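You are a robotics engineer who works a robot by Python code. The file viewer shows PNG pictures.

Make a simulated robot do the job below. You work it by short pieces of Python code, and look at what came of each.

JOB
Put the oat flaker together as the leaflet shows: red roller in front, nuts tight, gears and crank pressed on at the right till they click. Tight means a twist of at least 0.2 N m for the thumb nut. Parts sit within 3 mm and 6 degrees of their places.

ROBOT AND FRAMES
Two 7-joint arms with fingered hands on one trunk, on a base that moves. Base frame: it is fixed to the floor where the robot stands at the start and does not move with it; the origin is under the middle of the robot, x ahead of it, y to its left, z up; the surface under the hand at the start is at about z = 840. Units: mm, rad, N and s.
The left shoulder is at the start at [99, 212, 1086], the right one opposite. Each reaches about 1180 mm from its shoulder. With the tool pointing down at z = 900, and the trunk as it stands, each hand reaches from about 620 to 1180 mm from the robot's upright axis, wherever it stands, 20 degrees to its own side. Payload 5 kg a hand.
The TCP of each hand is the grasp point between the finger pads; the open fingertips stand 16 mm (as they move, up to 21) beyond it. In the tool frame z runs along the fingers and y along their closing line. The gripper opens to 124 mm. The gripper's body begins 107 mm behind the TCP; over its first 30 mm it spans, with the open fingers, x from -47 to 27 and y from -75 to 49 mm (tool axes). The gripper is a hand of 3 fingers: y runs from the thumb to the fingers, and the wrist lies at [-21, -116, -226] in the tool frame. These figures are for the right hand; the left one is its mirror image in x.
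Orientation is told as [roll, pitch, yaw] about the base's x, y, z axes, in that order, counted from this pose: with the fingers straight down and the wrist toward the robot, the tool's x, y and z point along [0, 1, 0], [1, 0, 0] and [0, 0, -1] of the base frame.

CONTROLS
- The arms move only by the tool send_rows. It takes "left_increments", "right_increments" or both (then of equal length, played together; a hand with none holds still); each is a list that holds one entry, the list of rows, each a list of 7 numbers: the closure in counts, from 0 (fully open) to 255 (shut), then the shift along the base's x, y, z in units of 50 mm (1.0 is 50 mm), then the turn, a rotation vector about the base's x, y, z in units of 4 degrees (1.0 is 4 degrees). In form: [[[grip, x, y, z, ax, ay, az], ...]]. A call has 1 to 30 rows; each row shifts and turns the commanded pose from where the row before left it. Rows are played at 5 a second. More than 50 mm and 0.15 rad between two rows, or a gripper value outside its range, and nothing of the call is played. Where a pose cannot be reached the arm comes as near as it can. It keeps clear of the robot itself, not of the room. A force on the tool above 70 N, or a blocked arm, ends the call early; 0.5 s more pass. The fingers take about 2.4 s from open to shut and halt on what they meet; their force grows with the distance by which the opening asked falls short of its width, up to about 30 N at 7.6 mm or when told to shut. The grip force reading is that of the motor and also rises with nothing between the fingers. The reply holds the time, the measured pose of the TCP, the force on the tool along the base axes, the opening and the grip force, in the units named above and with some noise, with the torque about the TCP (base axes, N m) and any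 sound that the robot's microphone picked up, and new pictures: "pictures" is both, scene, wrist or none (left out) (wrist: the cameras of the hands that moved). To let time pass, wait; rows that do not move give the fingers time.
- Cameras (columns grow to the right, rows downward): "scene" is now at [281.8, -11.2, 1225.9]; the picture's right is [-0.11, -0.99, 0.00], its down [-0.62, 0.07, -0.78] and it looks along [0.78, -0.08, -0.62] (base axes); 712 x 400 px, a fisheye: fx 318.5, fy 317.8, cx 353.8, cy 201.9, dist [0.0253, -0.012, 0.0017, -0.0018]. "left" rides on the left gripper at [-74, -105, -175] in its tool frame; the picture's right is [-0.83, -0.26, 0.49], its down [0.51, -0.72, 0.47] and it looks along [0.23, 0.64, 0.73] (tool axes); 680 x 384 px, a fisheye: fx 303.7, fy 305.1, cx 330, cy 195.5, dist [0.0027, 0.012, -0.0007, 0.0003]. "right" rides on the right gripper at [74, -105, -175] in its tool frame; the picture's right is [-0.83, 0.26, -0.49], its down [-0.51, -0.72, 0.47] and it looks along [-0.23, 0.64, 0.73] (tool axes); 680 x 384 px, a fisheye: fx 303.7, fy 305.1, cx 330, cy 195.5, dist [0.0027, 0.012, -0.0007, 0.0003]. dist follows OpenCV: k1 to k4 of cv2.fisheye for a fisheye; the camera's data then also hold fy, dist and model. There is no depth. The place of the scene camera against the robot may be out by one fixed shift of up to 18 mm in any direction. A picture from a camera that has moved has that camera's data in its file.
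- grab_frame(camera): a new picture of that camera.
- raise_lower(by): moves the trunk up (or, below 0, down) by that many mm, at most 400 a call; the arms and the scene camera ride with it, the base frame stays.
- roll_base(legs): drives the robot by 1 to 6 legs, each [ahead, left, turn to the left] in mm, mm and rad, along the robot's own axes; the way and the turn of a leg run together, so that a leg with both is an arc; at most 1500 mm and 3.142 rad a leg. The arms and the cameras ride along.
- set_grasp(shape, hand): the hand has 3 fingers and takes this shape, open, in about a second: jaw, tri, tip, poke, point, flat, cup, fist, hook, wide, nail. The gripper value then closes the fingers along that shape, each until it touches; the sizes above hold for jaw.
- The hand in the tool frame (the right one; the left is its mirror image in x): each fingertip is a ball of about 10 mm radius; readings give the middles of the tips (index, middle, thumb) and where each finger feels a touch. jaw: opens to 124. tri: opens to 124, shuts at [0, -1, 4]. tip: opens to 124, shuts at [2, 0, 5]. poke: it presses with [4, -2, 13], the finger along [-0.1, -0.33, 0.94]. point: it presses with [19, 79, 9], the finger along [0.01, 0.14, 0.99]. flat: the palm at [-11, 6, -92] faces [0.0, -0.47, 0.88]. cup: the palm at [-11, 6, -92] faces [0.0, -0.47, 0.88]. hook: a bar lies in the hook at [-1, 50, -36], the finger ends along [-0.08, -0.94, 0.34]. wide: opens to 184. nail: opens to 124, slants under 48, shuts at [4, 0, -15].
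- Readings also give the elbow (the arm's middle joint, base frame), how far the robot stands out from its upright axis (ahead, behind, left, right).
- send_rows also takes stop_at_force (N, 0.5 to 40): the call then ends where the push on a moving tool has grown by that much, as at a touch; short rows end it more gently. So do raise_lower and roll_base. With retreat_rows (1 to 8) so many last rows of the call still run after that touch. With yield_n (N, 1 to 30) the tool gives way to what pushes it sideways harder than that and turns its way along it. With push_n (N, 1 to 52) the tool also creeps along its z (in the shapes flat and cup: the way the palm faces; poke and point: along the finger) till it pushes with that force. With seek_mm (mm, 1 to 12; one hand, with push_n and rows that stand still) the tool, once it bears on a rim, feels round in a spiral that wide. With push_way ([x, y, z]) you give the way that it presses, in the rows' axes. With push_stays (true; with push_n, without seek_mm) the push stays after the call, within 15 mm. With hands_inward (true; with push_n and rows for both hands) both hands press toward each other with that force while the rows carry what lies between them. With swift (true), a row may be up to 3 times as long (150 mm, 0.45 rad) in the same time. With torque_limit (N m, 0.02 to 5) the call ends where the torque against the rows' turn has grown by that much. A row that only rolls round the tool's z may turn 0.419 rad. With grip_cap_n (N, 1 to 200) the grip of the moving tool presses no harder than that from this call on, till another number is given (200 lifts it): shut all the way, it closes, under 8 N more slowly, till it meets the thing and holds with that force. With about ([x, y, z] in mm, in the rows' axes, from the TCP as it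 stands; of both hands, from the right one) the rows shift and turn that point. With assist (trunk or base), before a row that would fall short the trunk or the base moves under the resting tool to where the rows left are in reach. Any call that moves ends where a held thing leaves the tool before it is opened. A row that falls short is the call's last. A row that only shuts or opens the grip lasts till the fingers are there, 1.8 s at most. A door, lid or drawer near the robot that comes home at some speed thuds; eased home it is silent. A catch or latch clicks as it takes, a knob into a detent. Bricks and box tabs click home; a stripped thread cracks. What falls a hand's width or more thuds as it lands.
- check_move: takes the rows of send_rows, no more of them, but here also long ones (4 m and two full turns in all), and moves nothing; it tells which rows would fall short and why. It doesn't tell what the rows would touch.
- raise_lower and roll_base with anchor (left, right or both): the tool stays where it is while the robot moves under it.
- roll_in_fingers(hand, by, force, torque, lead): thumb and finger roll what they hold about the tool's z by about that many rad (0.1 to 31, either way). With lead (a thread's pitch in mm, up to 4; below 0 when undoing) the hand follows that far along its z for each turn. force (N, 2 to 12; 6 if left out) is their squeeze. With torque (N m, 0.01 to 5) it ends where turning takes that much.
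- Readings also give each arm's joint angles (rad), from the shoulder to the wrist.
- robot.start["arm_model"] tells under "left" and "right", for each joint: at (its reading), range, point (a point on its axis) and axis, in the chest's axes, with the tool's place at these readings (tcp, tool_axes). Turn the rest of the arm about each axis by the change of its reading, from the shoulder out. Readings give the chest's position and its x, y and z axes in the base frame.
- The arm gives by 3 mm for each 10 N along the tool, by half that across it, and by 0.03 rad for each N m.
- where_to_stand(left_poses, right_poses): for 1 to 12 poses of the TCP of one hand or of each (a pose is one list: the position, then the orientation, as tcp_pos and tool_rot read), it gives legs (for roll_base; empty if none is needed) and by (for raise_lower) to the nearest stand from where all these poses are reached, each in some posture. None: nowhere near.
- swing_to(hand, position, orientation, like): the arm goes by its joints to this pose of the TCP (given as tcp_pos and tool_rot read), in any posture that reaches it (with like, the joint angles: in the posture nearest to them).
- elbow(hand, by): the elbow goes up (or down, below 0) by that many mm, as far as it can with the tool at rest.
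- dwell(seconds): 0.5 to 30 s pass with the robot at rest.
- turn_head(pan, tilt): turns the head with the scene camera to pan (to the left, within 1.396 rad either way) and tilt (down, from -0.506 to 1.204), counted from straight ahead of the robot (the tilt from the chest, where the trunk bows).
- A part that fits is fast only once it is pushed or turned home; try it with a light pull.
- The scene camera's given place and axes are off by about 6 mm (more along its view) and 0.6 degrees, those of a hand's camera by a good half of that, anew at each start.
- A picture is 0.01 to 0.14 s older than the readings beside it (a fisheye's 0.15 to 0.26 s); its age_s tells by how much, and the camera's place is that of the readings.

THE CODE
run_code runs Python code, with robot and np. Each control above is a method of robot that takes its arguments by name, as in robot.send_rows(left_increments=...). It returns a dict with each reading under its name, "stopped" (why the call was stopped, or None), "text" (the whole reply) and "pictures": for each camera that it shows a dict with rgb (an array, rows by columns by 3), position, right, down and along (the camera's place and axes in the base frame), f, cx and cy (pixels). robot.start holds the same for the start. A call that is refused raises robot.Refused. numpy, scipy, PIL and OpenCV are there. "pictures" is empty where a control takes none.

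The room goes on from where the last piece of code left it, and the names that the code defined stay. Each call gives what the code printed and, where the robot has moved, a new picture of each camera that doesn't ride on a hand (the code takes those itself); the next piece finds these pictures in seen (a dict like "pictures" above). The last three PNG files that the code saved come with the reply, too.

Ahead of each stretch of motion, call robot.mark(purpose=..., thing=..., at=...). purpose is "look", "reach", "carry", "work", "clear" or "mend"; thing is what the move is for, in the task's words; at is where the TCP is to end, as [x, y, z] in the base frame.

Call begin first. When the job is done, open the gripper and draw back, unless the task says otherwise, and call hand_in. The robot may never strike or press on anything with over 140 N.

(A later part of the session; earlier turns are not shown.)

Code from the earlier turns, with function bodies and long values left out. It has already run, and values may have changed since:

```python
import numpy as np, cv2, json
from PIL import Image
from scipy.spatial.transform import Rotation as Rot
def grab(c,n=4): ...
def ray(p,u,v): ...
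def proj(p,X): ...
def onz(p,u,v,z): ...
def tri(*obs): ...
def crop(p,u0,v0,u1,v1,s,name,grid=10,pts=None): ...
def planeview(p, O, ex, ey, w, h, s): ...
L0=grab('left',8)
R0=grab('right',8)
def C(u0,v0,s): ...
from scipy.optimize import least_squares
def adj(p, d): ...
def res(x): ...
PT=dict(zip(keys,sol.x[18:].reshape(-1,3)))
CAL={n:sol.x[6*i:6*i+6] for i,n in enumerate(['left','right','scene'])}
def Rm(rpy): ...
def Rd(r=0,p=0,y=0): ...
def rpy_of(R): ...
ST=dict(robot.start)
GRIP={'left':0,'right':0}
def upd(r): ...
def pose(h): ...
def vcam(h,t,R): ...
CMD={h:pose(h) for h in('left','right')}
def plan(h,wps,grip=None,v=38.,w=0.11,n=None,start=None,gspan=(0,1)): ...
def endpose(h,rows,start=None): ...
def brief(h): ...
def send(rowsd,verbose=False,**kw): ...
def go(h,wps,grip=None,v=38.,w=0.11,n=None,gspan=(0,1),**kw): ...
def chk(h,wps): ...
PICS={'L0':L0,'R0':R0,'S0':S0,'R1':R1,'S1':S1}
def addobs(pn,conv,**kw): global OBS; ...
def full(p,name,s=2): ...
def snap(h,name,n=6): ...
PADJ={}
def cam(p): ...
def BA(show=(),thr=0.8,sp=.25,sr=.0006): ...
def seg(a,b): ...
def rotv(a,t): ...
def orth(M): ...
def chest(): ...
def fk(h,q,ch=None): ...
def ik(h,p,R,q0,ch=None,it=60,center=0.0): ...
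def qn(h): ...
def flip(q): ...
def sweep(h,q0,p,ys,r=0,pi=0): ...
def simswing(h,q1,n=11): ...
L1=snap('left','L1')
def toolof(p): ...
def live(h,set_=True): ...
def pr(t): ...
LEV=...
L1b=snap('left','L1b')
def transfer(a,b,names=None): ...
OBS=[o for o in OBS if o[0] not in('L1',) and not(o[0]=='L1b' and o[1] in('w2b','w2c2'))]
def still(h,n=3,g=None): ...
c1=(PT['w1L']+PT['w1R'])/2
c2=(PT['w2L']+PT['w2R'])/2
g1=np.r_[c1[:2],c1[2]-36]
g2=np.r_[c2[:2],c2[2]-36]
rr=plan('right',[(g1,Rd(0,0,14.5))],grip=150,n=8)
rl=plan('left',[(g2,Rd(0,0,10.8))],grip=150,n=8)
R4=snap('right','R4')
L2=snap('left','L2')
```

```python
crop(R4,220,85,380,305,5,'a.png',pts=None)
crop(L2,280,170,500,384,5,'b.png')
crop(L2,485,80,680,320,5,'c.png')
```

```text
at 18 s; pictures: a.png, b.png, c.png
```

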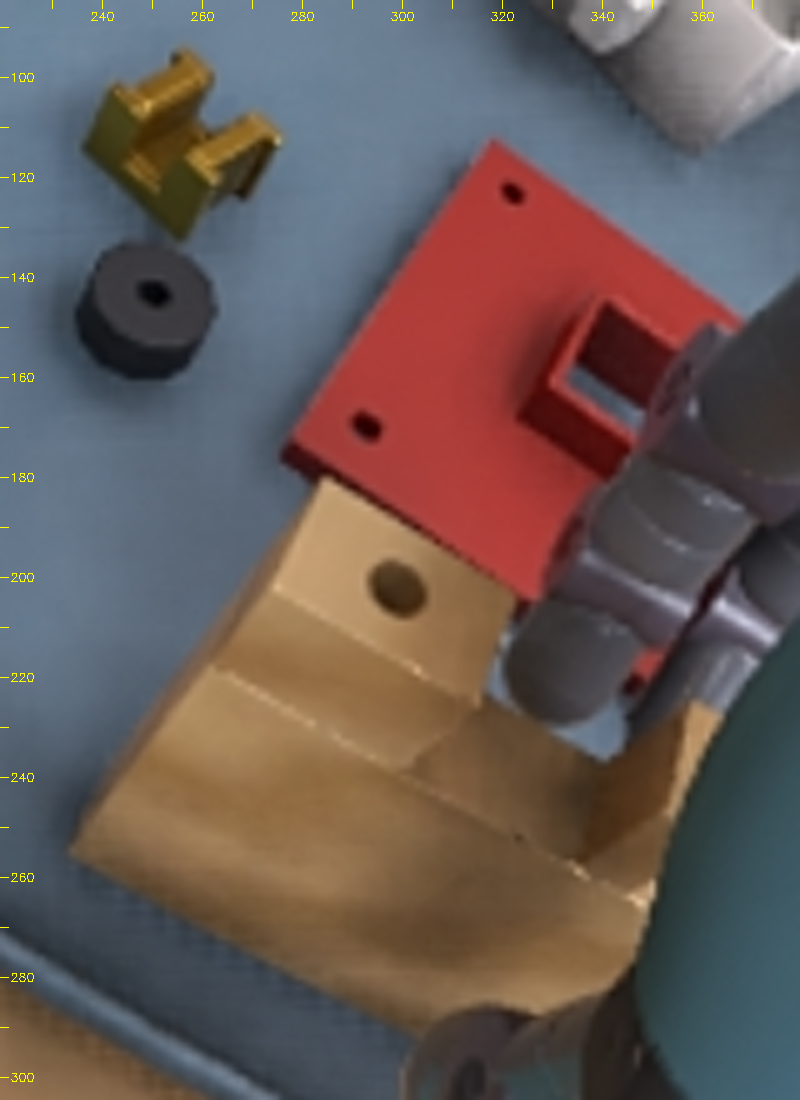

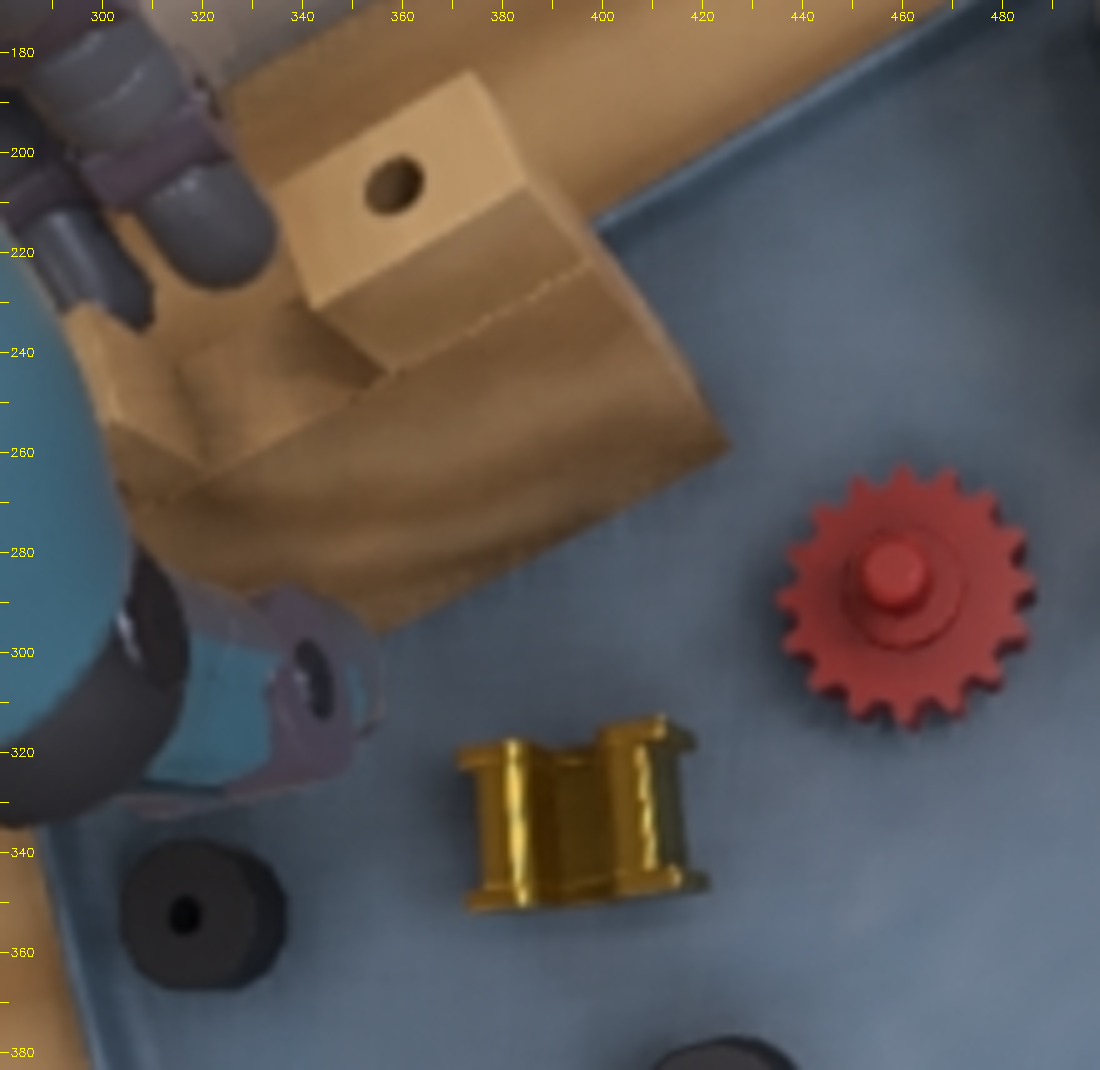

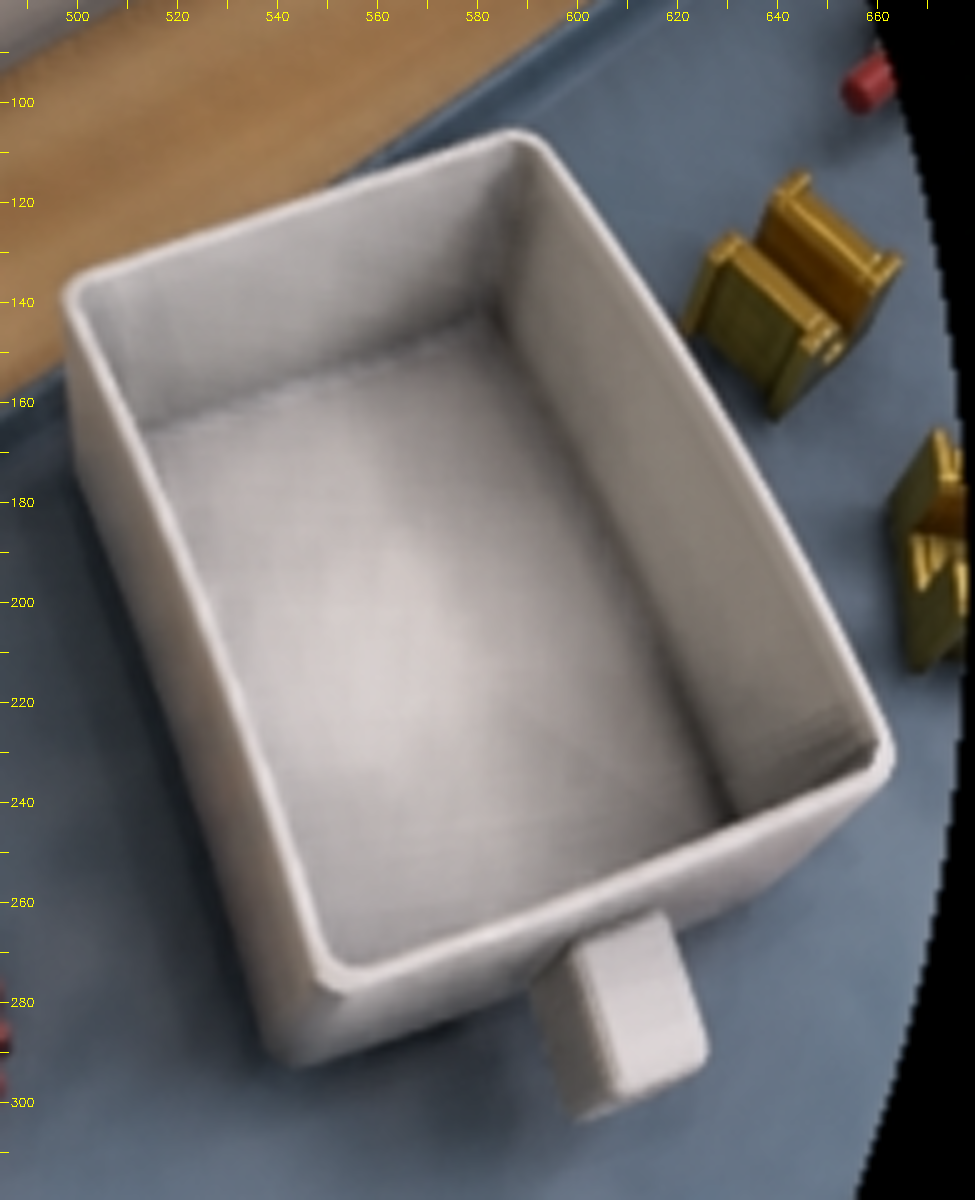

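```python
addobs('R4',C(220,85,5),nutM=(154,293),plFL=(512,193),plNL=(367,426),w1L=(397,588),w1c1=(322,477),w1c2=(517,596),w1c3=(478,706),w1c4=(275,589),w1b=(70,852),w1s=(403,770),w1e=(218,668))
addobs('R3',C(200,150,6),w1s=(341,770),w1e=(172,685))
addobs('R4',C(0,0,2),hoFL=(240,51),hoFR=(393,150),hoNR=(296,222),hoNL=(137,106),nutLN=(420,37),rgtop=(610,77))
addobs('L2',C(280,170,5),w2R=(393,185),w2c1=(472,69),w2c2=(527,186),w2c3=(313,309),w2c4=(267,189),w2b=(733,446),nutLF=(185,914),rgtop=(893,569),w2s=(392,374),w2e=(596,260))
addobs('L2',C(485,80,5),rrend=(860,95))
OBS=[o for o in OBS if not o[1].startswith('dr')]
LEV+=[['w1s','w1e','w2s','w2e']]
BA(show=('top','w1','w2'),thr=1.0,sp=.7,sr=.002)
print({p:(PADJ[p][:3].round(1).tolist(),PADJ[p][3:].round(4).tolist()) for p in PADJ})
def toolcam(h):
    # calibrated camera expressed in the tool frame
    p=vcam(h,np.zeros(3),np.eye(3));return adj(p,CAL[h])
def tooltrue(n):
    # tool pose in the map, from the adjusted picture pose
    q=cam(n);c=toolcam(q['name']);M=np.stack([q['right'],q['down'],q['along']],1);Mc=np.stack([c['right'],c['down'],c['along']],1)
    R=M@Mc.T;return q['position']-R@c['position'],R
for n,w in(('R4','w1'),('L2','w2')):
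    t,R=tooltrue(n);pr((t,R));print([(k,(R.T@(PT[w+k]-t)).round(1).tolist()) for k in('L','R','b')])
seg('w1L','w1R');seg('w2L','w2R')
```

```text
left [0.7 0.5 1.8] [-0.0005  0.0001  0.0006] sd [1.7 1.4 1.7]
right [ 2.  -0.4 -3.2] [ 0.0015  0.0005 -0.0012] sd [1.2 1.6 1.7]
scene [-1.6  3.1  3.1] [-0.0102 -0.0021  0.0042] sd [1.6 1.7 1.7]
res R3 coNL [1.  1.3]
res R3 w1e [1.2 0.3]
res R4 hoNR [-1.2  1.5]
res R4 rgtop [ 2.1 -0.4]
res L2 w2c4 [1.8 1.4]
cost 197.3 220
topFL [ 766.3 -319.7 1001.6] [1.3 1.5 1.9]
topFR [ 782.  -430.6 1001.5] [1.3 1.6 1.9]
topNL [ 675.2 -333.3 1001.5] [1.3 1.5 1.9]
topNR [ 691.1 -444.1 1001.5] [1.3 1.5 1.9]
w1L [618.  135.6 946.5] [1.3 1.5 1.9]
w1R [641.3  46.5 946.6] [1.3 1.5 1.9]
w1b [605.6 146.5 848.7] [1.3 1.5 2. ]
w1c1 [623.  151.2 946.5] [1.3 1.5 1.9]
w1c2 [629.9 123.8 946.5] [1.3 1.5 1.9]
w1c3 [612.8 119.6 946.6] [1.3 1.5 1.9]
w1c4 [605.9 146.1 946.5] [1.3 1.5 1.9]
w1e [606.8 145.7 923.7] [1.5 1.5 2.4]
w1s [614.3 119.  923.7] [1.5 1.5 2.4]
w2L [935.8 423.  946.6] [1.7 1.7 1.9]
w2R [954.5 332.9 946.6] [1.5 1.7 1.9]
w2b [947.8 316.7 848.7] [1.6 1.7 2. ]
w2c1 [965.8 321.  946.6] [1.5 1.7 1.9]
w2c2 [947.9 317.4 946.5] [1.5 1.7 1.9]
w2c3 [942.8 344.9 946.6] [1.5 1.7 1.9]
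w2c4 [959.3 347.6 946.6] [1.5 1.7 1.9]
w2e [948.7 316.6 923.7] [1.7 1.7 2.4]
w2s [943.3 345.5 923.7] [1.7 1.8 2.4]
{'L0': ([0.2, -0.2, 0.0], [-0.0022, -0.0022, -0.001]), 'R0': ([0.8, 0.5, -0.1], [0.0001, 0.0006, 0.0011]), 'R1': ([-0.4, 0.1, 0.0], [0.0009, -0.0034, -0.003]), 'R2': ([0.3, -0.2, -0.5], [0.0009, 0.0015, 0.0019]), 'S0': ([-0.1, 0.1, 0.2], [-0.0005, -0.0001, -0.0002]), 'S2': ([0.0, -0.1, -0.2], [-0.0003, -0.0001, 0.0005]), 'L1': ([-0.7, 0.6, -0.6], [-0.0022, 0.0039, 0.0088]), 'R3': ([-0.4, 0.3, 0.8], [-0.0019, -0.0004, -0.0013]), 'L1b': ([0.7, -0.4, 0.8], [0.0016, 0.0006, 0.0009]), 'L2': ([-0.9, 0.6, -0.8], [0.0005, 0.0015, 0.0002]), 'R4': ([-0.1, -0.8, -0.3], [0.0004, 0.0019, 0.0009])}
[627.4  91.5 911.3] [-0.3  0.  14.4]
[('L', [44.8, 1.9, -35.5]), ('R', [-47.2, 2.3, -35.0]), ('b', [59.0, -7.4, 62.3])]
[947.5 375.9 912.1] [ 0.02  0.4  10.86]
[('L', [48.4, -2.9, -34.4]), ('R', [-43.6, -1.5, -34.4]), ('b', [-58.3, -10.4, 63.5])]
w1L w1R 92.0 104.65 [629.7  91.1 946.5]
w2L w2R 92.0 101.76 [945.2 377.9 946.6]
at 18 s; pictures: none, as the robot has not moved
```

```python
def rel(h,d,n=1,g=None,rv=(0,0,0),g0=None):
    g1=GRIP[h] if g is None else g;g0=GRIP[h] if g0 is None else g0
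    return [[float(round(g0+(g1-g0)*(i+1)/n)),*(np.array(d,float)/50/n).tolist(),*(np.array(rv,float)/4/n).tolist()] for i in range(n)]
def touch(h):print(h,{k:v for k,v in ST.items() if k.startswith(h) and('tips' in k or 'touch' in k)})
rr=rel('right',2.5*CMD['right'][1][:,1],2,190)+still('right',1,255)+still('right',1,255)
rl=rel('left',-1.5*CMD['left'][1][:,1],2,190)+still('left',1,255)+still('left',1,255)
r=send({'right':rr,'left':rl},verbose=True)
R5=snap('right','R5');L3=snap('left','L3');full(R5,'a.png');full(L3,'b.png')
```

```text
t: 20.4
left_tcp_pos: [945.1, 375.8, 912.1]
left_tool_rot: [0.0, 0.005, 0.192]
left_force: [0.3, 0.6, 0.3]
left_mean force: [0.23, 0.5, 0.15]
left_wrist_torque: [0.0, -0.04, 0.02]
left_opening: 10.5
left_finger_force: 29.8
left_shape: jaw
left_fingertips: [[-11.3, 14.0, 5.4], [15.3, 15.1, 4.6], [-0.8, -17.0, 3.3]]
left_touch: [[-10.8, 7.4, 5.4], [14.9, 8.5, 5.3], [-0.9, -9.1, 3.2]]
left_joint angles: [1.834, 0.775, -0.841, 1.405, 0.836, -1.442, 0.6]
left_elbow: [444.5, 530.8, 980.5]
right_tcp_pos: [630.5, 92.7, 911.5]
right_tool_rot: [-0.006, 0.001, 0.254]
right_force: [0.2, 0.9, -1.4]
right_mean force: [0.12, -0.15, 0.27]
right_wrist_torque: [-0.01, -0.01, 0.0]
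right_opening: 13.3
right_finger_force: 30.0
right_shape: jaw
right_fingertips: [[10.5, 14.1, 4.1], [-15.3, 15.3, 4.5], [0.4, -18.2, 3.1]]
right_touch: [[9.8, 6.9, 4.7], [-15.2, 7.8, 4.9], [0.9, -9.8, 3.3]]
right_joint angles: [2.265, 0.473, -1.518, 2.161, 1.025, -1.524, 1.44]
right_elbow: [539.9, -397.7, 1117.5]
left joints allow a turn about the tool's z of: [1.745, -2.094]
right joints allow a turn about the tool's z of: [2.094, -4.189]
trunk travel left (down, up): [-275.0, 288.0]
robot x, y, heading: [2.4, 0.5, -0.003]
stands out: [1008.0, 297.0, 621.0, 470.0]
chest position: [82.6, 0.7, 1098.2]
chest axes: [[0.8078, 0.0, -0.5894], [-0.0001, 1.0, 0.0], [0.5894, 0.0, 0.8078]]
head pan, tilt: [-0.106, 0.672]
right: t=20.4 pos=[630.5, 92.7, 911.5] rpy=[-0.3, 0.1, 14.6] F=[0.2, 0.9, -1.4] T=[-0.01, -0.01, 0.0] open=13.3 gf=30.0
left: t=20.4 pos=[945.1, 375.8, 912.1] rpy=[0.0, 0.3, 11.0] F=[0.3, 0.6, 0.3] T=[0.0, -0.04, 0.02] open=10.5 gf=29.8
at 20 s; pictures: scene, a.png, b.png
```

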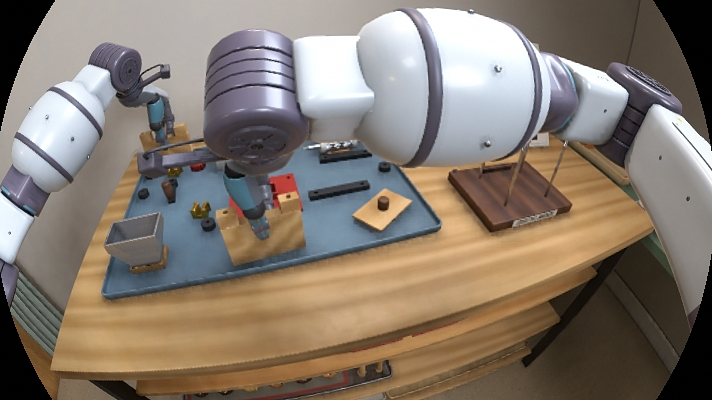

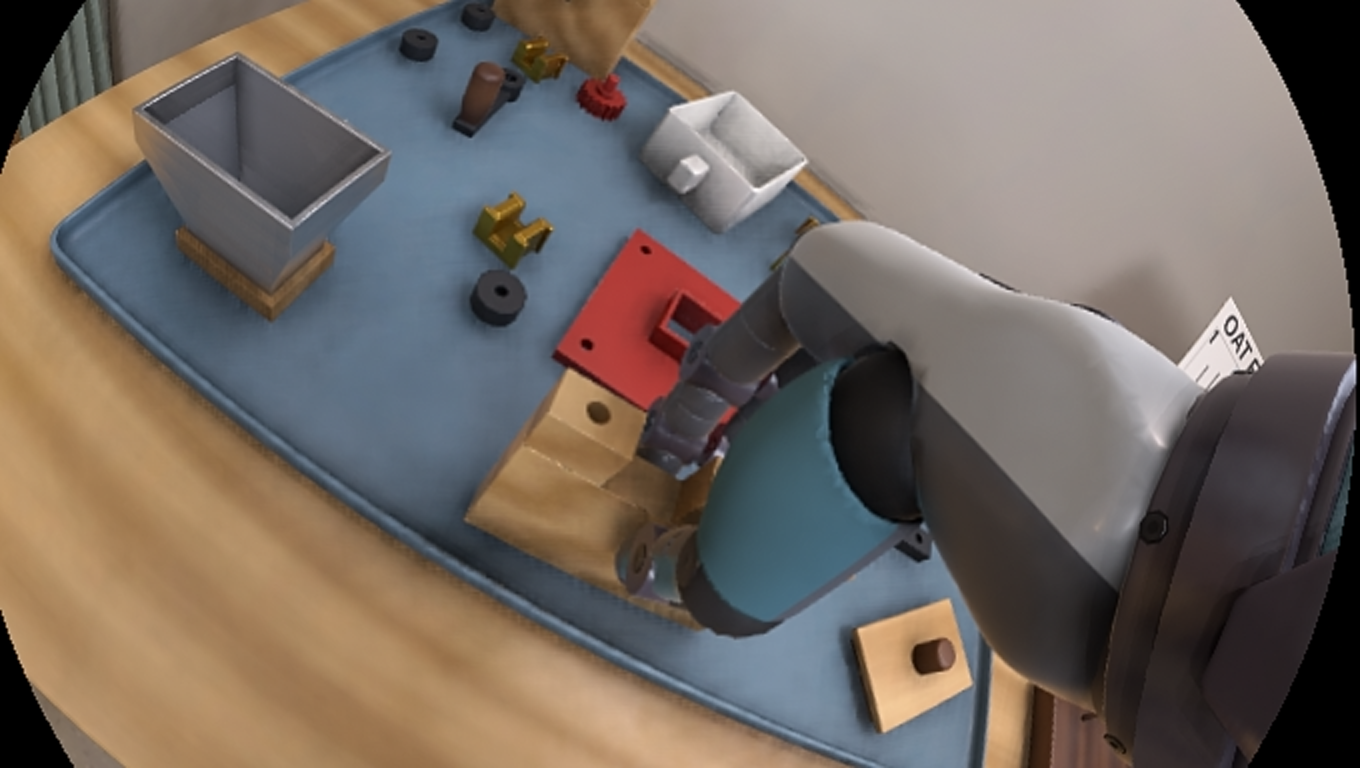

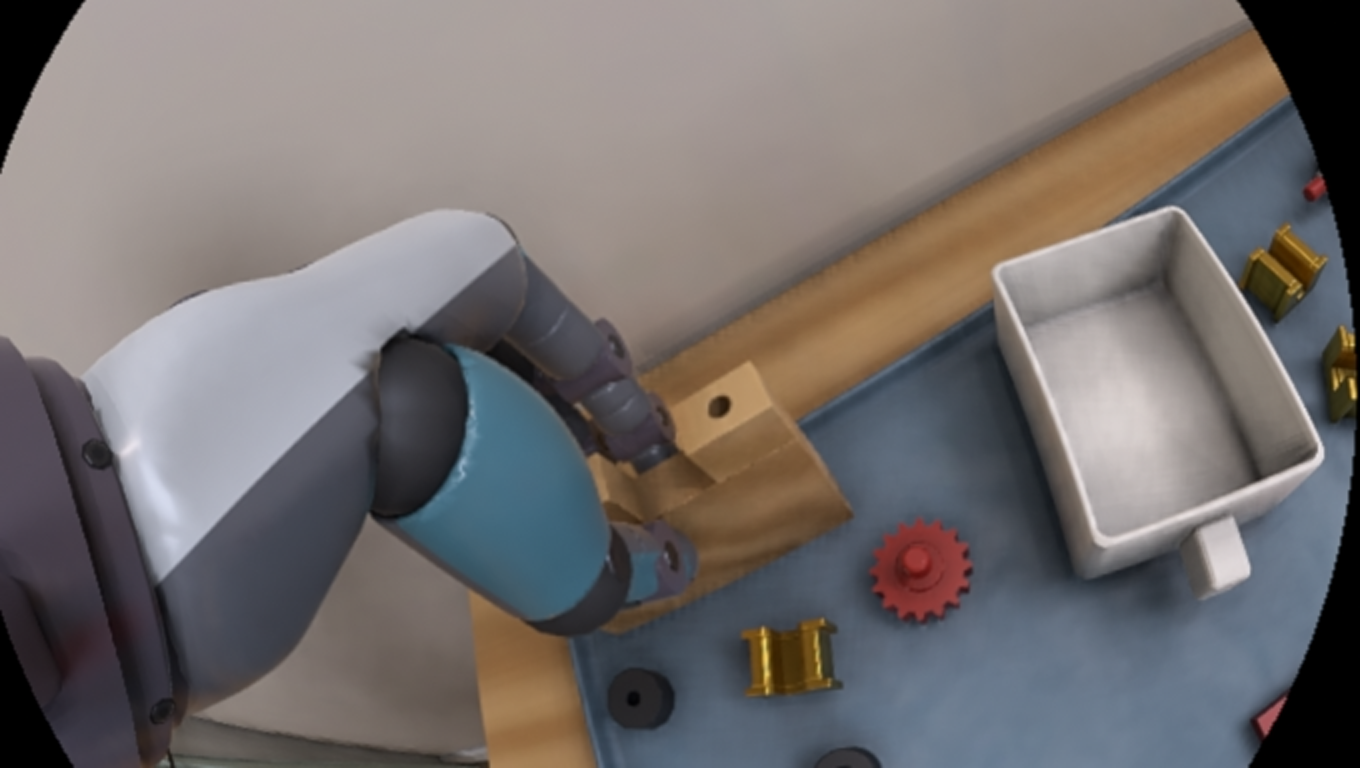

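```python
live('left');live('right')
cR=(PT['topFR']+PT['topNR'])/2;cL=(PT['topFL']+PT['topNL'])/2
YA=8.3
robot.mark(purpose='carry',thing='side wall onto the right rods',at=[float(cR[0]),float(cR[1]),1076])
rr=plan('right',[([631,90,975],Rd(0,0,15)),([660,-60,1075],Rd(0,0,45)),([715,-300,1095],Rd(0,0,85)),([cR[0],cR[1],1078],Rd(0,0,YA+90))],v=32,w=.09)
rl=plan('left',[([943,374,985],Rd(0,0,10)),([870,230,1070],Rd(0,0,-20)),([720,-110,1088],Rd(0,0,YA-90))],v=30,w=.08)
print(len(rr),len(rl))
N=max(len(rr),len(rl))
r=send({'right':rr+still('right',N-len(rr)+4),'left':rl})
R6=snap('right','R6');L4=snap('left','L4');S3=snap('scene','S3');full(R6,'a.png');full(L4,'b.png');pr(live('right'));pr(live('left'));touch('right');touch('left')
```

```text
22 25
DEV right [ 0.8 -2.9 -0.5] 0.005
DEV left [-0.2  2.2  1.3] 0.007
  >> ["left joints allow a turn about the tool's z of: [2.269, -3.665]", "right joints allow a turn about the tool's z of: [3.491, -0.873]"]
right: t=26.3 pos=[737.4, -440.3, 1077.5] rpy=[0.2, 0.2, 98.1] F=[0.2, -0.3, -1.2] T=[-0.03, 0.03, 0.0] open=11.6 gf=29.8
left: t=26.3 pos=[719.8, -107.8, 1089.3] rpy=[0.1, 0.1, -82.1] F=[-0.1, 0.1, -1.8] T=[0.01, -0.02, -0.06] open=10.2 gf=29.7
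[ 738.  -439.9 1078. ] [ 0.23  0.14 98.22]
[ 720.  -107.1 1088.2] [ 6.000e-02  1.200e-01 -8.197e+01]
right {'right_fingertips': [[7.6, 14.1, 4.7], [-15.7, 14.0, 3.9], [2.1, -17.9, 2.8]], 'right_touch': [[8.5, 8.3, 4.9], [-14.6, 7.1, 4.3], [0.9, -9.7, 2.8]]}
left {'left_fingertips': [[-9.5, 14.8, 4.6], [15.1, 14.9, 4.2], [-0.8, -17.0, 3.3]], 'left_touch': [[-9.0, 7.0, 5.0], [15.1, 7.5, 4.7], [-0.5, -10.4, 3.8]]}
at 26 s; pictures: scene, a.png, b.png
```

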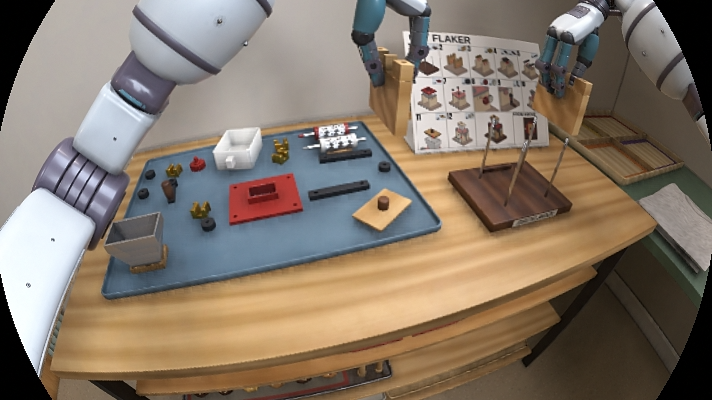

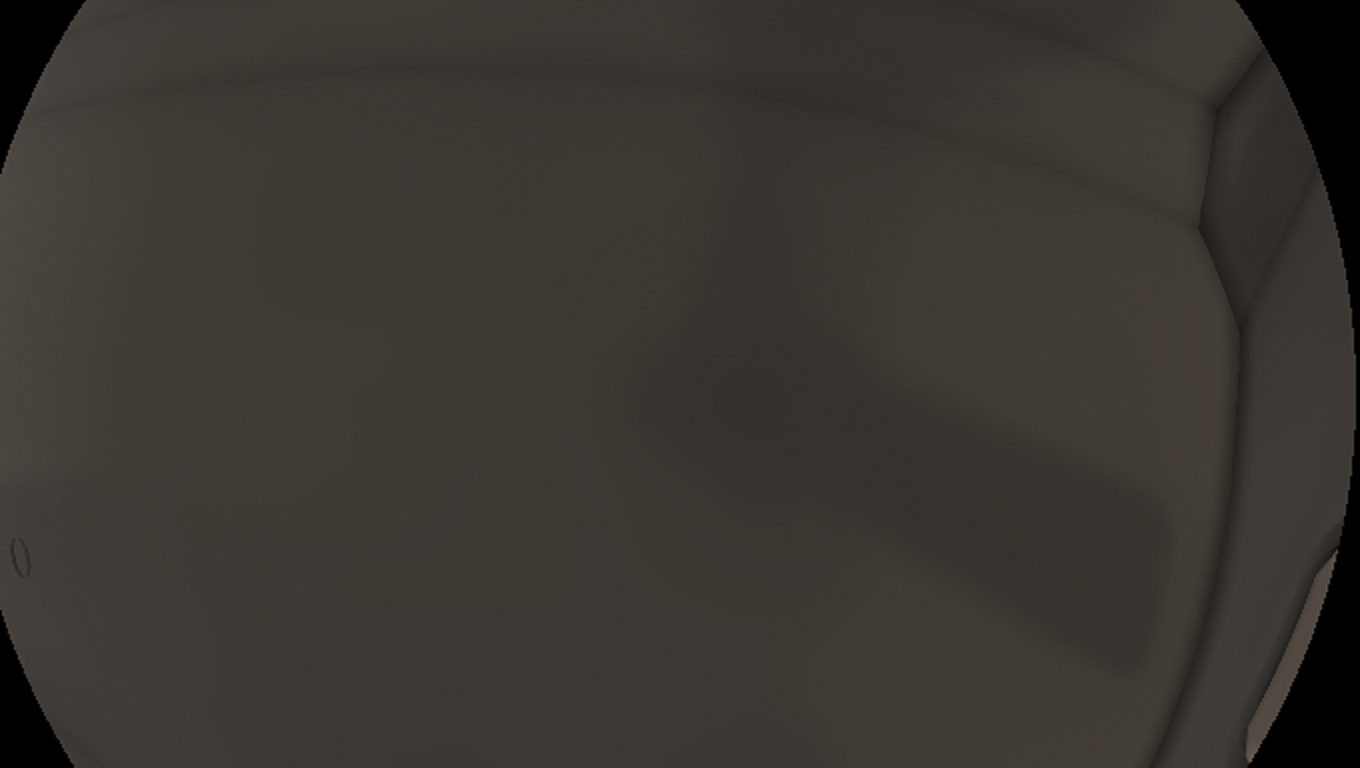

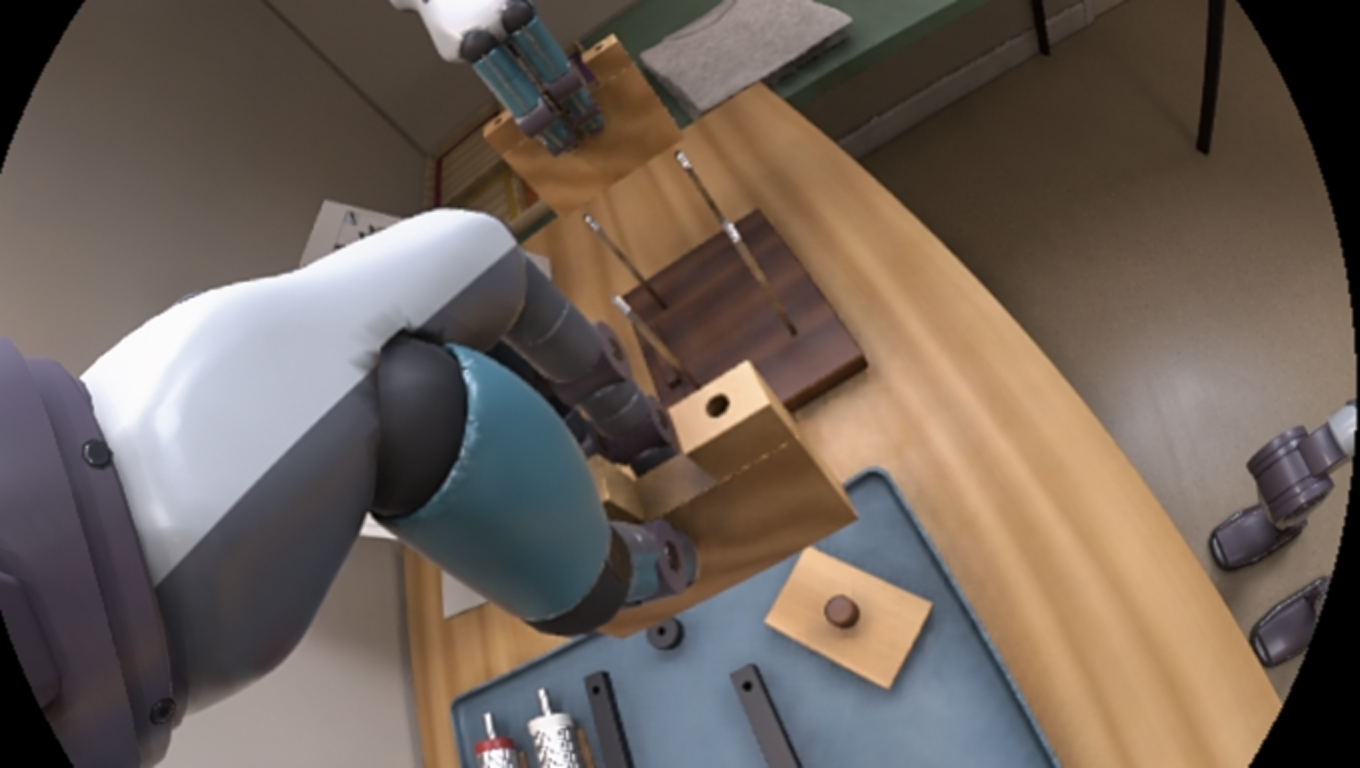

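```python
crop(L4,230,5,445,200,5,'a.png')
crop(S3,470,55,605,235,6,'b.png')
crop(L4,220,260,480,384,5,'c.png')
print(qn('right'),ST['right_elbow'],qn('left'),ST['left_elbow'])
```

```text
[ 2.203  1.004 -1.063  1.257  2.087 -1.915 -1.213] [384.4, -597.7, 1105.6] [ 2.039  0.271 -0.82   1.592  1.525 -1.639 -0.187] [567.0, 316.5, 1035.5]
at 26 s; pictures: a.png, b.png, c.png
```

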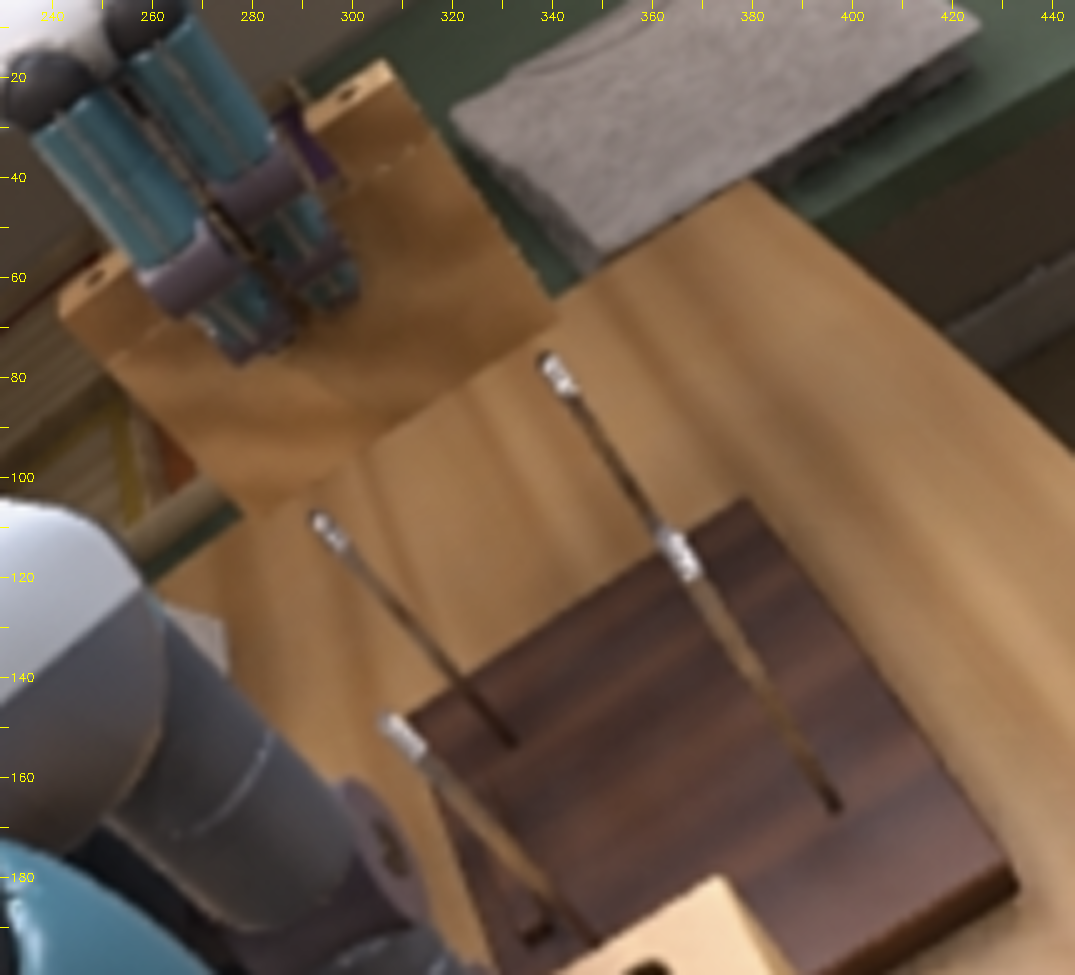

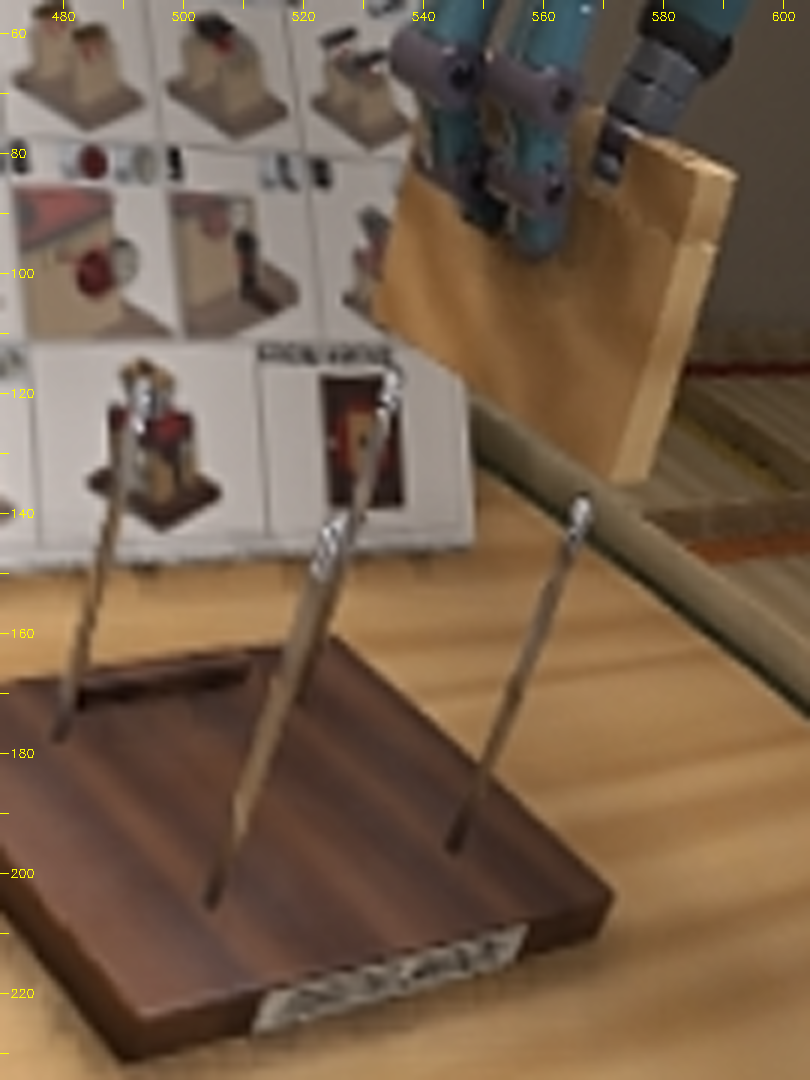

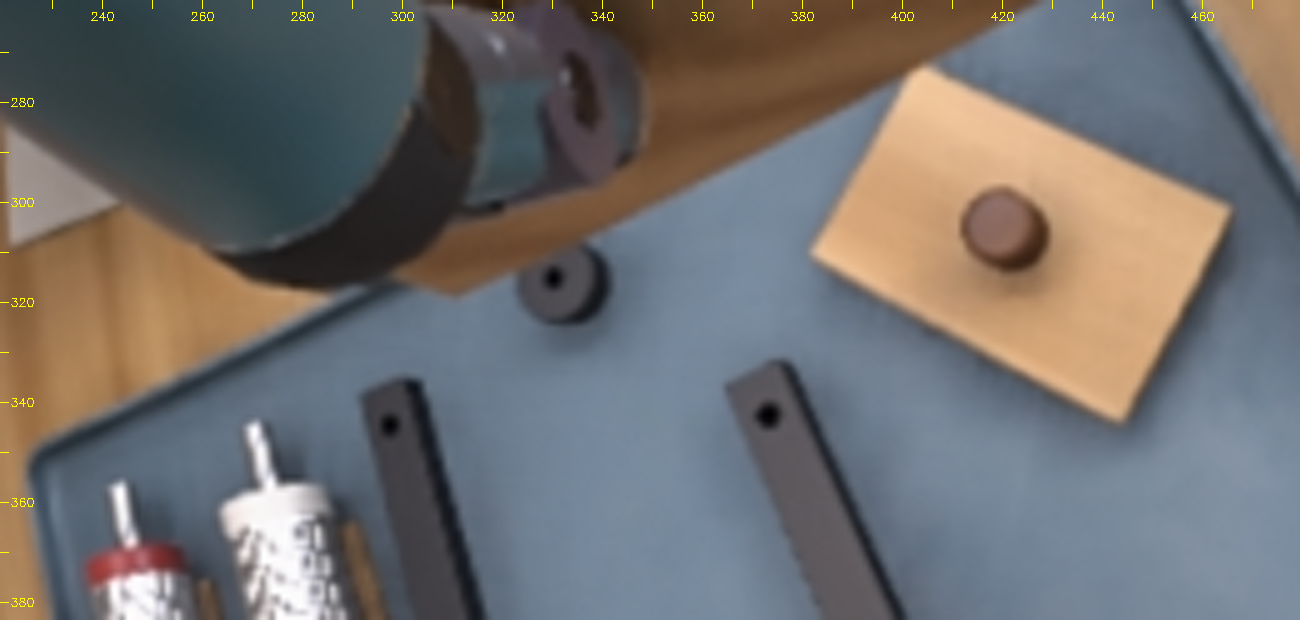

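```python
addobs('L4',C(230,5,5),topNR=(546,358),topFR=(318,516),topNL=(668,534),topFL=(388,717),rodNL=(836,807),rodFR=(513,743),baseNR=(746,496),baseNL=(1011,859))
addobs('L4',C(220,260,5),nutR=(553,277),b2R=(390,424),b1R=(768,414),lid2=(919,61),lid3=(1233,207),lid4=(1124,423),lid1=(810,252),lidk=(999,224),wrs=(254,422),rrs=(119,483))
addobs('S3',C(470,55,6),topNR=(583,497),topNL=(338,514),rodNR=(454,848),rodNL=(212,904),rodFL=(59,737),baseNL=(139,1019),baseNR=(615,895),baseFR=(334,636))
transfer('S0','S3',['plFR','plFL','b1L','b1R','b2L','b2R','nutR','lid1','lid2','lid3','lid4','nutM','lfBL'])
BA(show=('top',),thr=1.0,sp=.7,sr=.002)
def fitpose(obs,t0,R0_,sig=(20,20,20,.1,.1,.1),px=.4):
    # obs: list of (cam, model point, (u,v))
    sig=np.array(sig,float)
    def f(x):
        R=Rot.from_rotvec(x[3:]*sig[3:]).as_matrix()@R0_;t=t0+x[:3]*sig[:3]
        return np.r_[np.concatenate([(proj(q,t+R@np.array(m,float))-uv)/px for q,m,uv in obs]),x]
    s=least_squares(f,np.zeros(6),loss='soft_l1',f_scale=2);x=s.x*sig
    sd=np.sqrt(np.diag(np.linalg.inv(s.jac.T@s.jac)))*sig
    R=Rot.from_rotvec(x[3:]).as_matrix()@R0_;t=t0+x[:3]
    print('fit t',t.round(1),'eul',Rot.from_matrix(R).as_euler('xyz',degrees=True).round(2),'sd',sd[:3].round(1),np.degrees(sd[3:]).round(2),'res',(s.fun[:-6]*px).round(1).tolist())
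    return t,R
def Rz(d):return Rot.from_euler('z',d,degrees=True).as_matrix()
def box(x0,x1,y0,y1,z0,z1):
    E=[]
    for y in(y0,y1):
        for z in(z0,z1):E.append(((x0,y,z),(x1,y,z)))
    for x in(x0,x1):
        for z in(z0,z1):E.append(((x,y0,z),(x,y1,z)))
        for y in(y0,y1):E.append(((x,y,z0),(x,y,z1)))
    return E
def circ(c,r,ax=2,n=16):
    P=[];i,j=[k for k in range(3) if k!=ax]
    for a in np.linspace(0,2*np.pi,n+1):
        p=np.array(c,float);p[i]+=r*np.cos(a);p[j]+=r*np.sin(a);P.append(p)
    return list(zip(P[:-1],P[1:]))
def overlay(q,u0,v0,u1,v1,s,name,items,gain=1.0):
    im=cv2.resize(q['rgb'][v0:v1,u0:u1],None,fx=s,fy=s,interpolation=cv2.INTER_CUBIC)
    im=np.clip(255*(im/255.)**(1/gain),0,255).astype(np.uint8).copy()
    for E,t,R,col in items:
        for a,b in E:
            X=np.array([t+R@(np.array(a)*(1-k)+np.array(b)*k) for k in np.linspace(0,1,6)])
            uv=(proj(q,X)-[u0,v0]+.5)*s-.5
            cv2.polylines(im,[(uv*16).round().astype(np.int32)],False,col,1,cv2.LINE_AA,4)
    Image.fromarray(im).save(name)
WALL=box(-60,60,-9,9,0,98)+circ((46,0,98),3.5)+circ((-46,0,98),3.5)
a=C(230,5,5);b=C(470,55,6);qa,qb=cam('L4'),cam('S3')
ob=[(qa,(-46,0,98),a(347,94)),(qa,(46,0,98),a(96,276)),(qa,(-60,9,98),a(393,80)),(qa,(-60,-9,98),a(383,58)),(qa,(60,9,98),a(60,316)),(qa,(-60,9,0),a(558,322)),(qa,(60,9,0),a(246,517)),
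(qb,(-60,9,98),b(697,175)),(qb,(-60,-9,98),b(738,175)),(qb,(-60,9,0),b(606,487)),(qb,(-60,-9,0),b(647,478)),(qb,(60,9,0),b(372,314))]
t,R=fitpose(ob,np.array([737,-440,1015.]),Rz(8.3))
print('holes',(t+R@[46,0,0]).round(1),(t+R@[-46,0,0]).round(1),'rods',PT['topFR'].round(1),PT['topNR'].round(1))
overlay(qa,230,5,445,200,5,'a.png',[(WALL,t,R,(0,255,0))]);overlay(qb,470,55,605,235,6,'b.png',[(WALL,t,R,(0,255,0))])
```

```text
left [0.4 1.2 1.6] [0.0002 0.0008 0.0003] sd [1.1 1.  1.4]
right [ 1.7 -0.6 -3.6] [ 0.0013  0.0005 -0.0015] sd [1.  1.1 1.4]
scene [-2.5  4.1  3.2] [-0.0092 -0.0014  0.0041] sd [1.  1.6 1.3]
res R3 coNL [1.1 1.3]
res R3 w1e [1.2 0.3]
res R4 hoNR [-1.2  1.5]
res R4 rgtop [ 2.2 -0.4]
res L2 w2c4 [1.9 1.4]
res S3 topNL [-0.6  1.2]
cost 255.9 259
topFL [ 766.  -319.5 1002. ] [0.8 0.8 1.8]
topFR [ 782.1 -430.3 1001.8] [0.9 0.9 1.8]
topNL [ 675.  -333.2 1002. ] [0.8 0.8 1.8]
topNR [ 691.2 -444.  1001.9] [0.9 0.8 1.8]
fit t [ 741.5 -443.3 1014.7] eul [-0.36  0.07  4.77] sd [0.5 0.8 0.4] [0.56 0.29 0.57] res [0.2, 0.7, -0.2, -0.0, 0.2, -0.0, 0.2, 0.9, -0.2, -0.1, 0.0, -0.3, 0.8, 0.4, 0.5, -0.4, -0.1, 0.4, 0.3, -1.6, -0.3, -0.2, 0.6, -0.5]
holes [ 787.3 -439.4 1014.7] [ 695.6 -447.1 1014.8] rods [ 782.1 -430.3 1001.8] [ 691.2 -444.  1001.9]
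at 26 s; pictures: a.png, b.png
```

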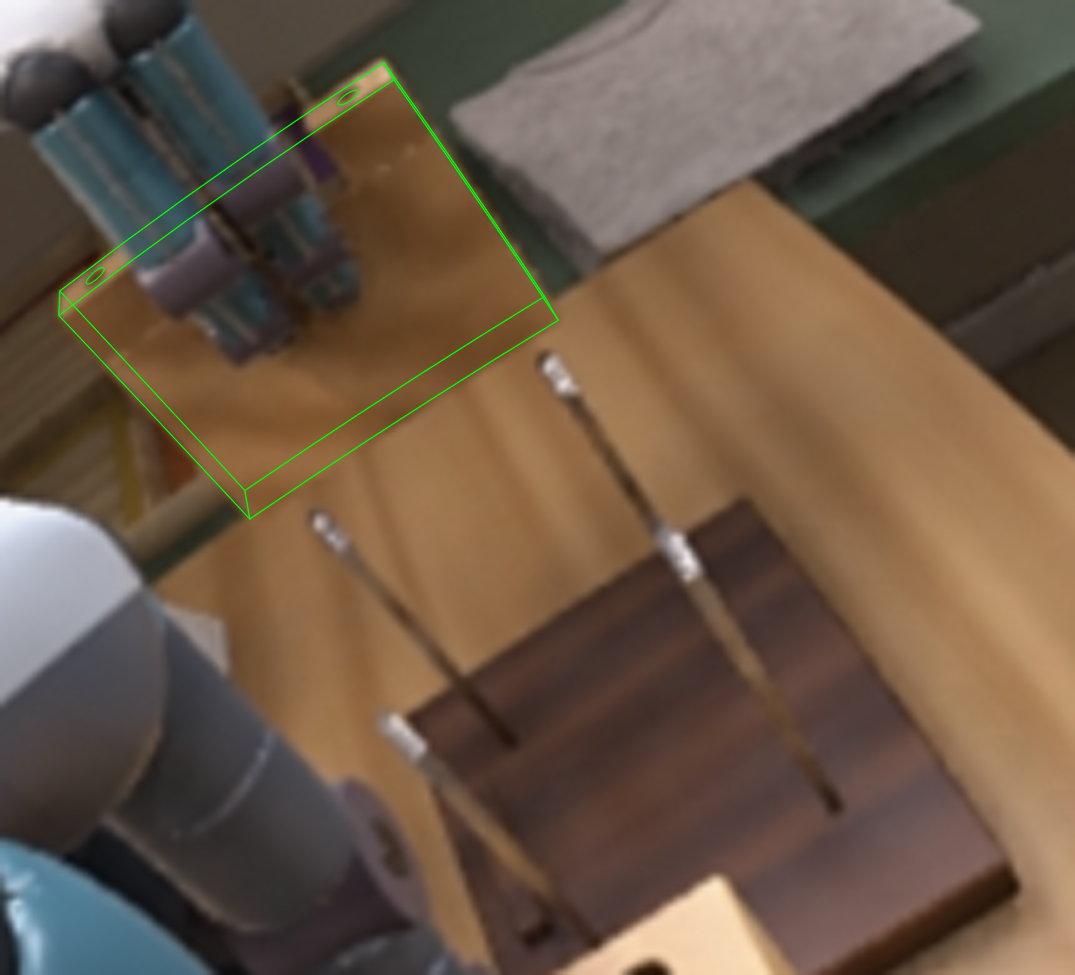

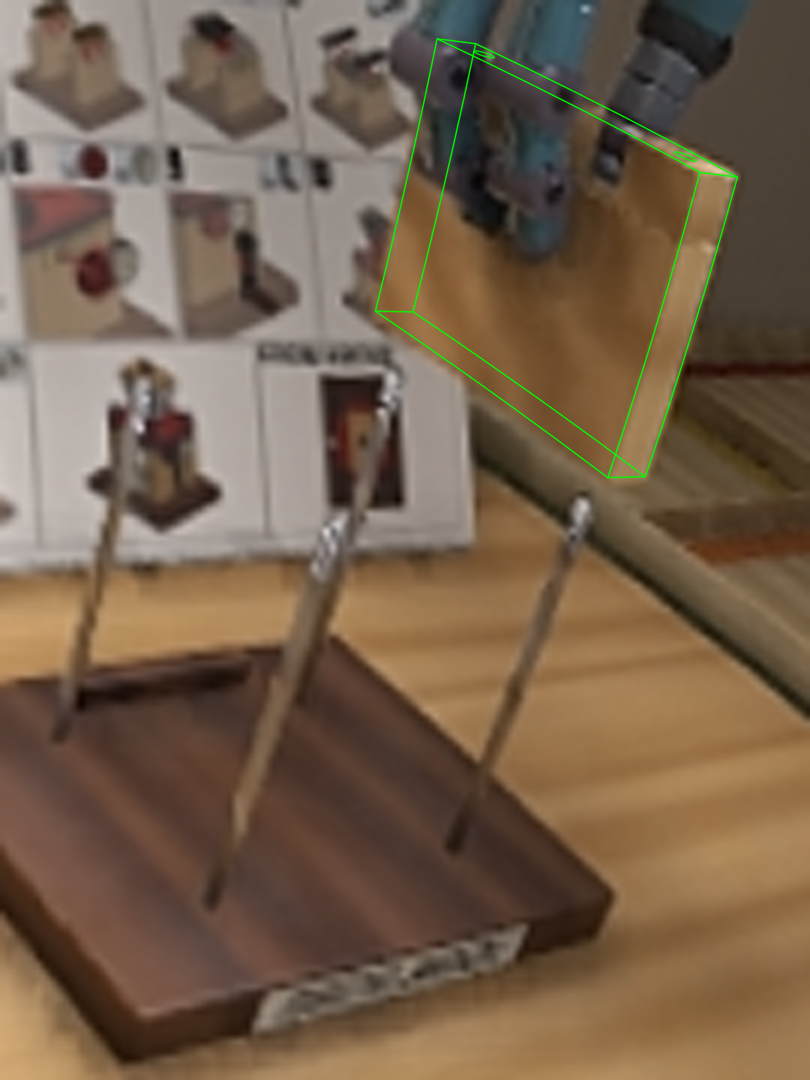

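```python
def correct(h,t,R,tg,Rg,n=4,ns=4,only_yaw=False,**kw):
    p,Q=live(h);dR=Rg@R.T
    if only_yaw:dR=Rz(np.degrees(Rot.from_matrix(dR).as_rotvec()[2]))
    p2=np.array(tg)+dR@(p-t);print('move',(p2-p).round(1),np.degrees(Rot.from_matrix(dR).as_rotvec()).round(2))
    return send({h:plan(h,[(p2,dR@Q)],n=n)+still(h,ns)},**kw)
cR=(PT['topFR']+PT['topNR'])/2;cL=(PT['topFL']+PT['topNL'])/2;YA=8.5
r=correct('right',t,R,cR+[0,0,4],Rz(YA),only_yaw=True)
L5=snap('left','L5');S4=snap('scene','S4');pr(live('right'));touch('right')
t=cR+[0,0,4];R=Rz(YA)
transfer('L4','L5');transfer('S3','S4')
def resect(n,sp=.7,sr=.002):
    p=PICS[n];ob=[o for o in OBS if o[0]==n];X=np.array([PT[o[1]] for o in ob]);uv=np.array([o[2:4] for o in ob]);sg=np.array([sp]*3+[sr]*3)
    s=least_squares(lambda x:np.r_[((proj(adj(p,CAL[p['name']]+x*sg),X)-uv)/.3).ravel(),x],np.zeros(6),loss='soft_l1',f_scale=2);PADJ[n]=s.x*sg
    print(n,'adj',PADJ[n][:3].round(1),PADJ[n][3:].round(4),'maxres',(np.abs(s.fun[:-6]).max()*.3).round(1))
resect('L5');resect('S4')
overlay(cam('L5'),235,15,365,135,8,'a.png',[(WALL,t,R,(0,255,0))]);overlay(cam('S4'),520,60,600,155,10,'b.png',[(WALL,t,R,(0,255,0))])
```

```text
move [-5.   5.9 -8.9] [0.   0.   3.73]
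  >> ["right joints allow a turn about the tool's z of: [3.665, -1.047]"]
right: t=28.0 pos=[732.6, -434.4, 1069.3] rpy=[0.2, 0.2, 101.9] F=[-0.1, -0.5, -0.7] T=[-0.01, -0.02, 0.02] open=11.7 gf=29.8
[ 733.7 -433.4 1069.8] [  0.19   0.25 102.03]
right {'right_fingertips': [[7.6, 14.1, 4.7], [-15.7, 14.0, 3.9], [1.5, -17.8, 3.3]], 'right_touch': [[8.3, 7.8, 5.2], [-14.9, 7.2, 3.8], [1.4, -10.2, 3.3]]}
L5 adj [0.1 0.3 0.2] [ 0.0005 -0.0008 -0.0015] maxres 7.9
S4 adj [-0.1  0.6  0.7] [0.0004 0.0001 0.0003] maxres 1.2
at 28 s; pictures: scene, a.png, b.png
```

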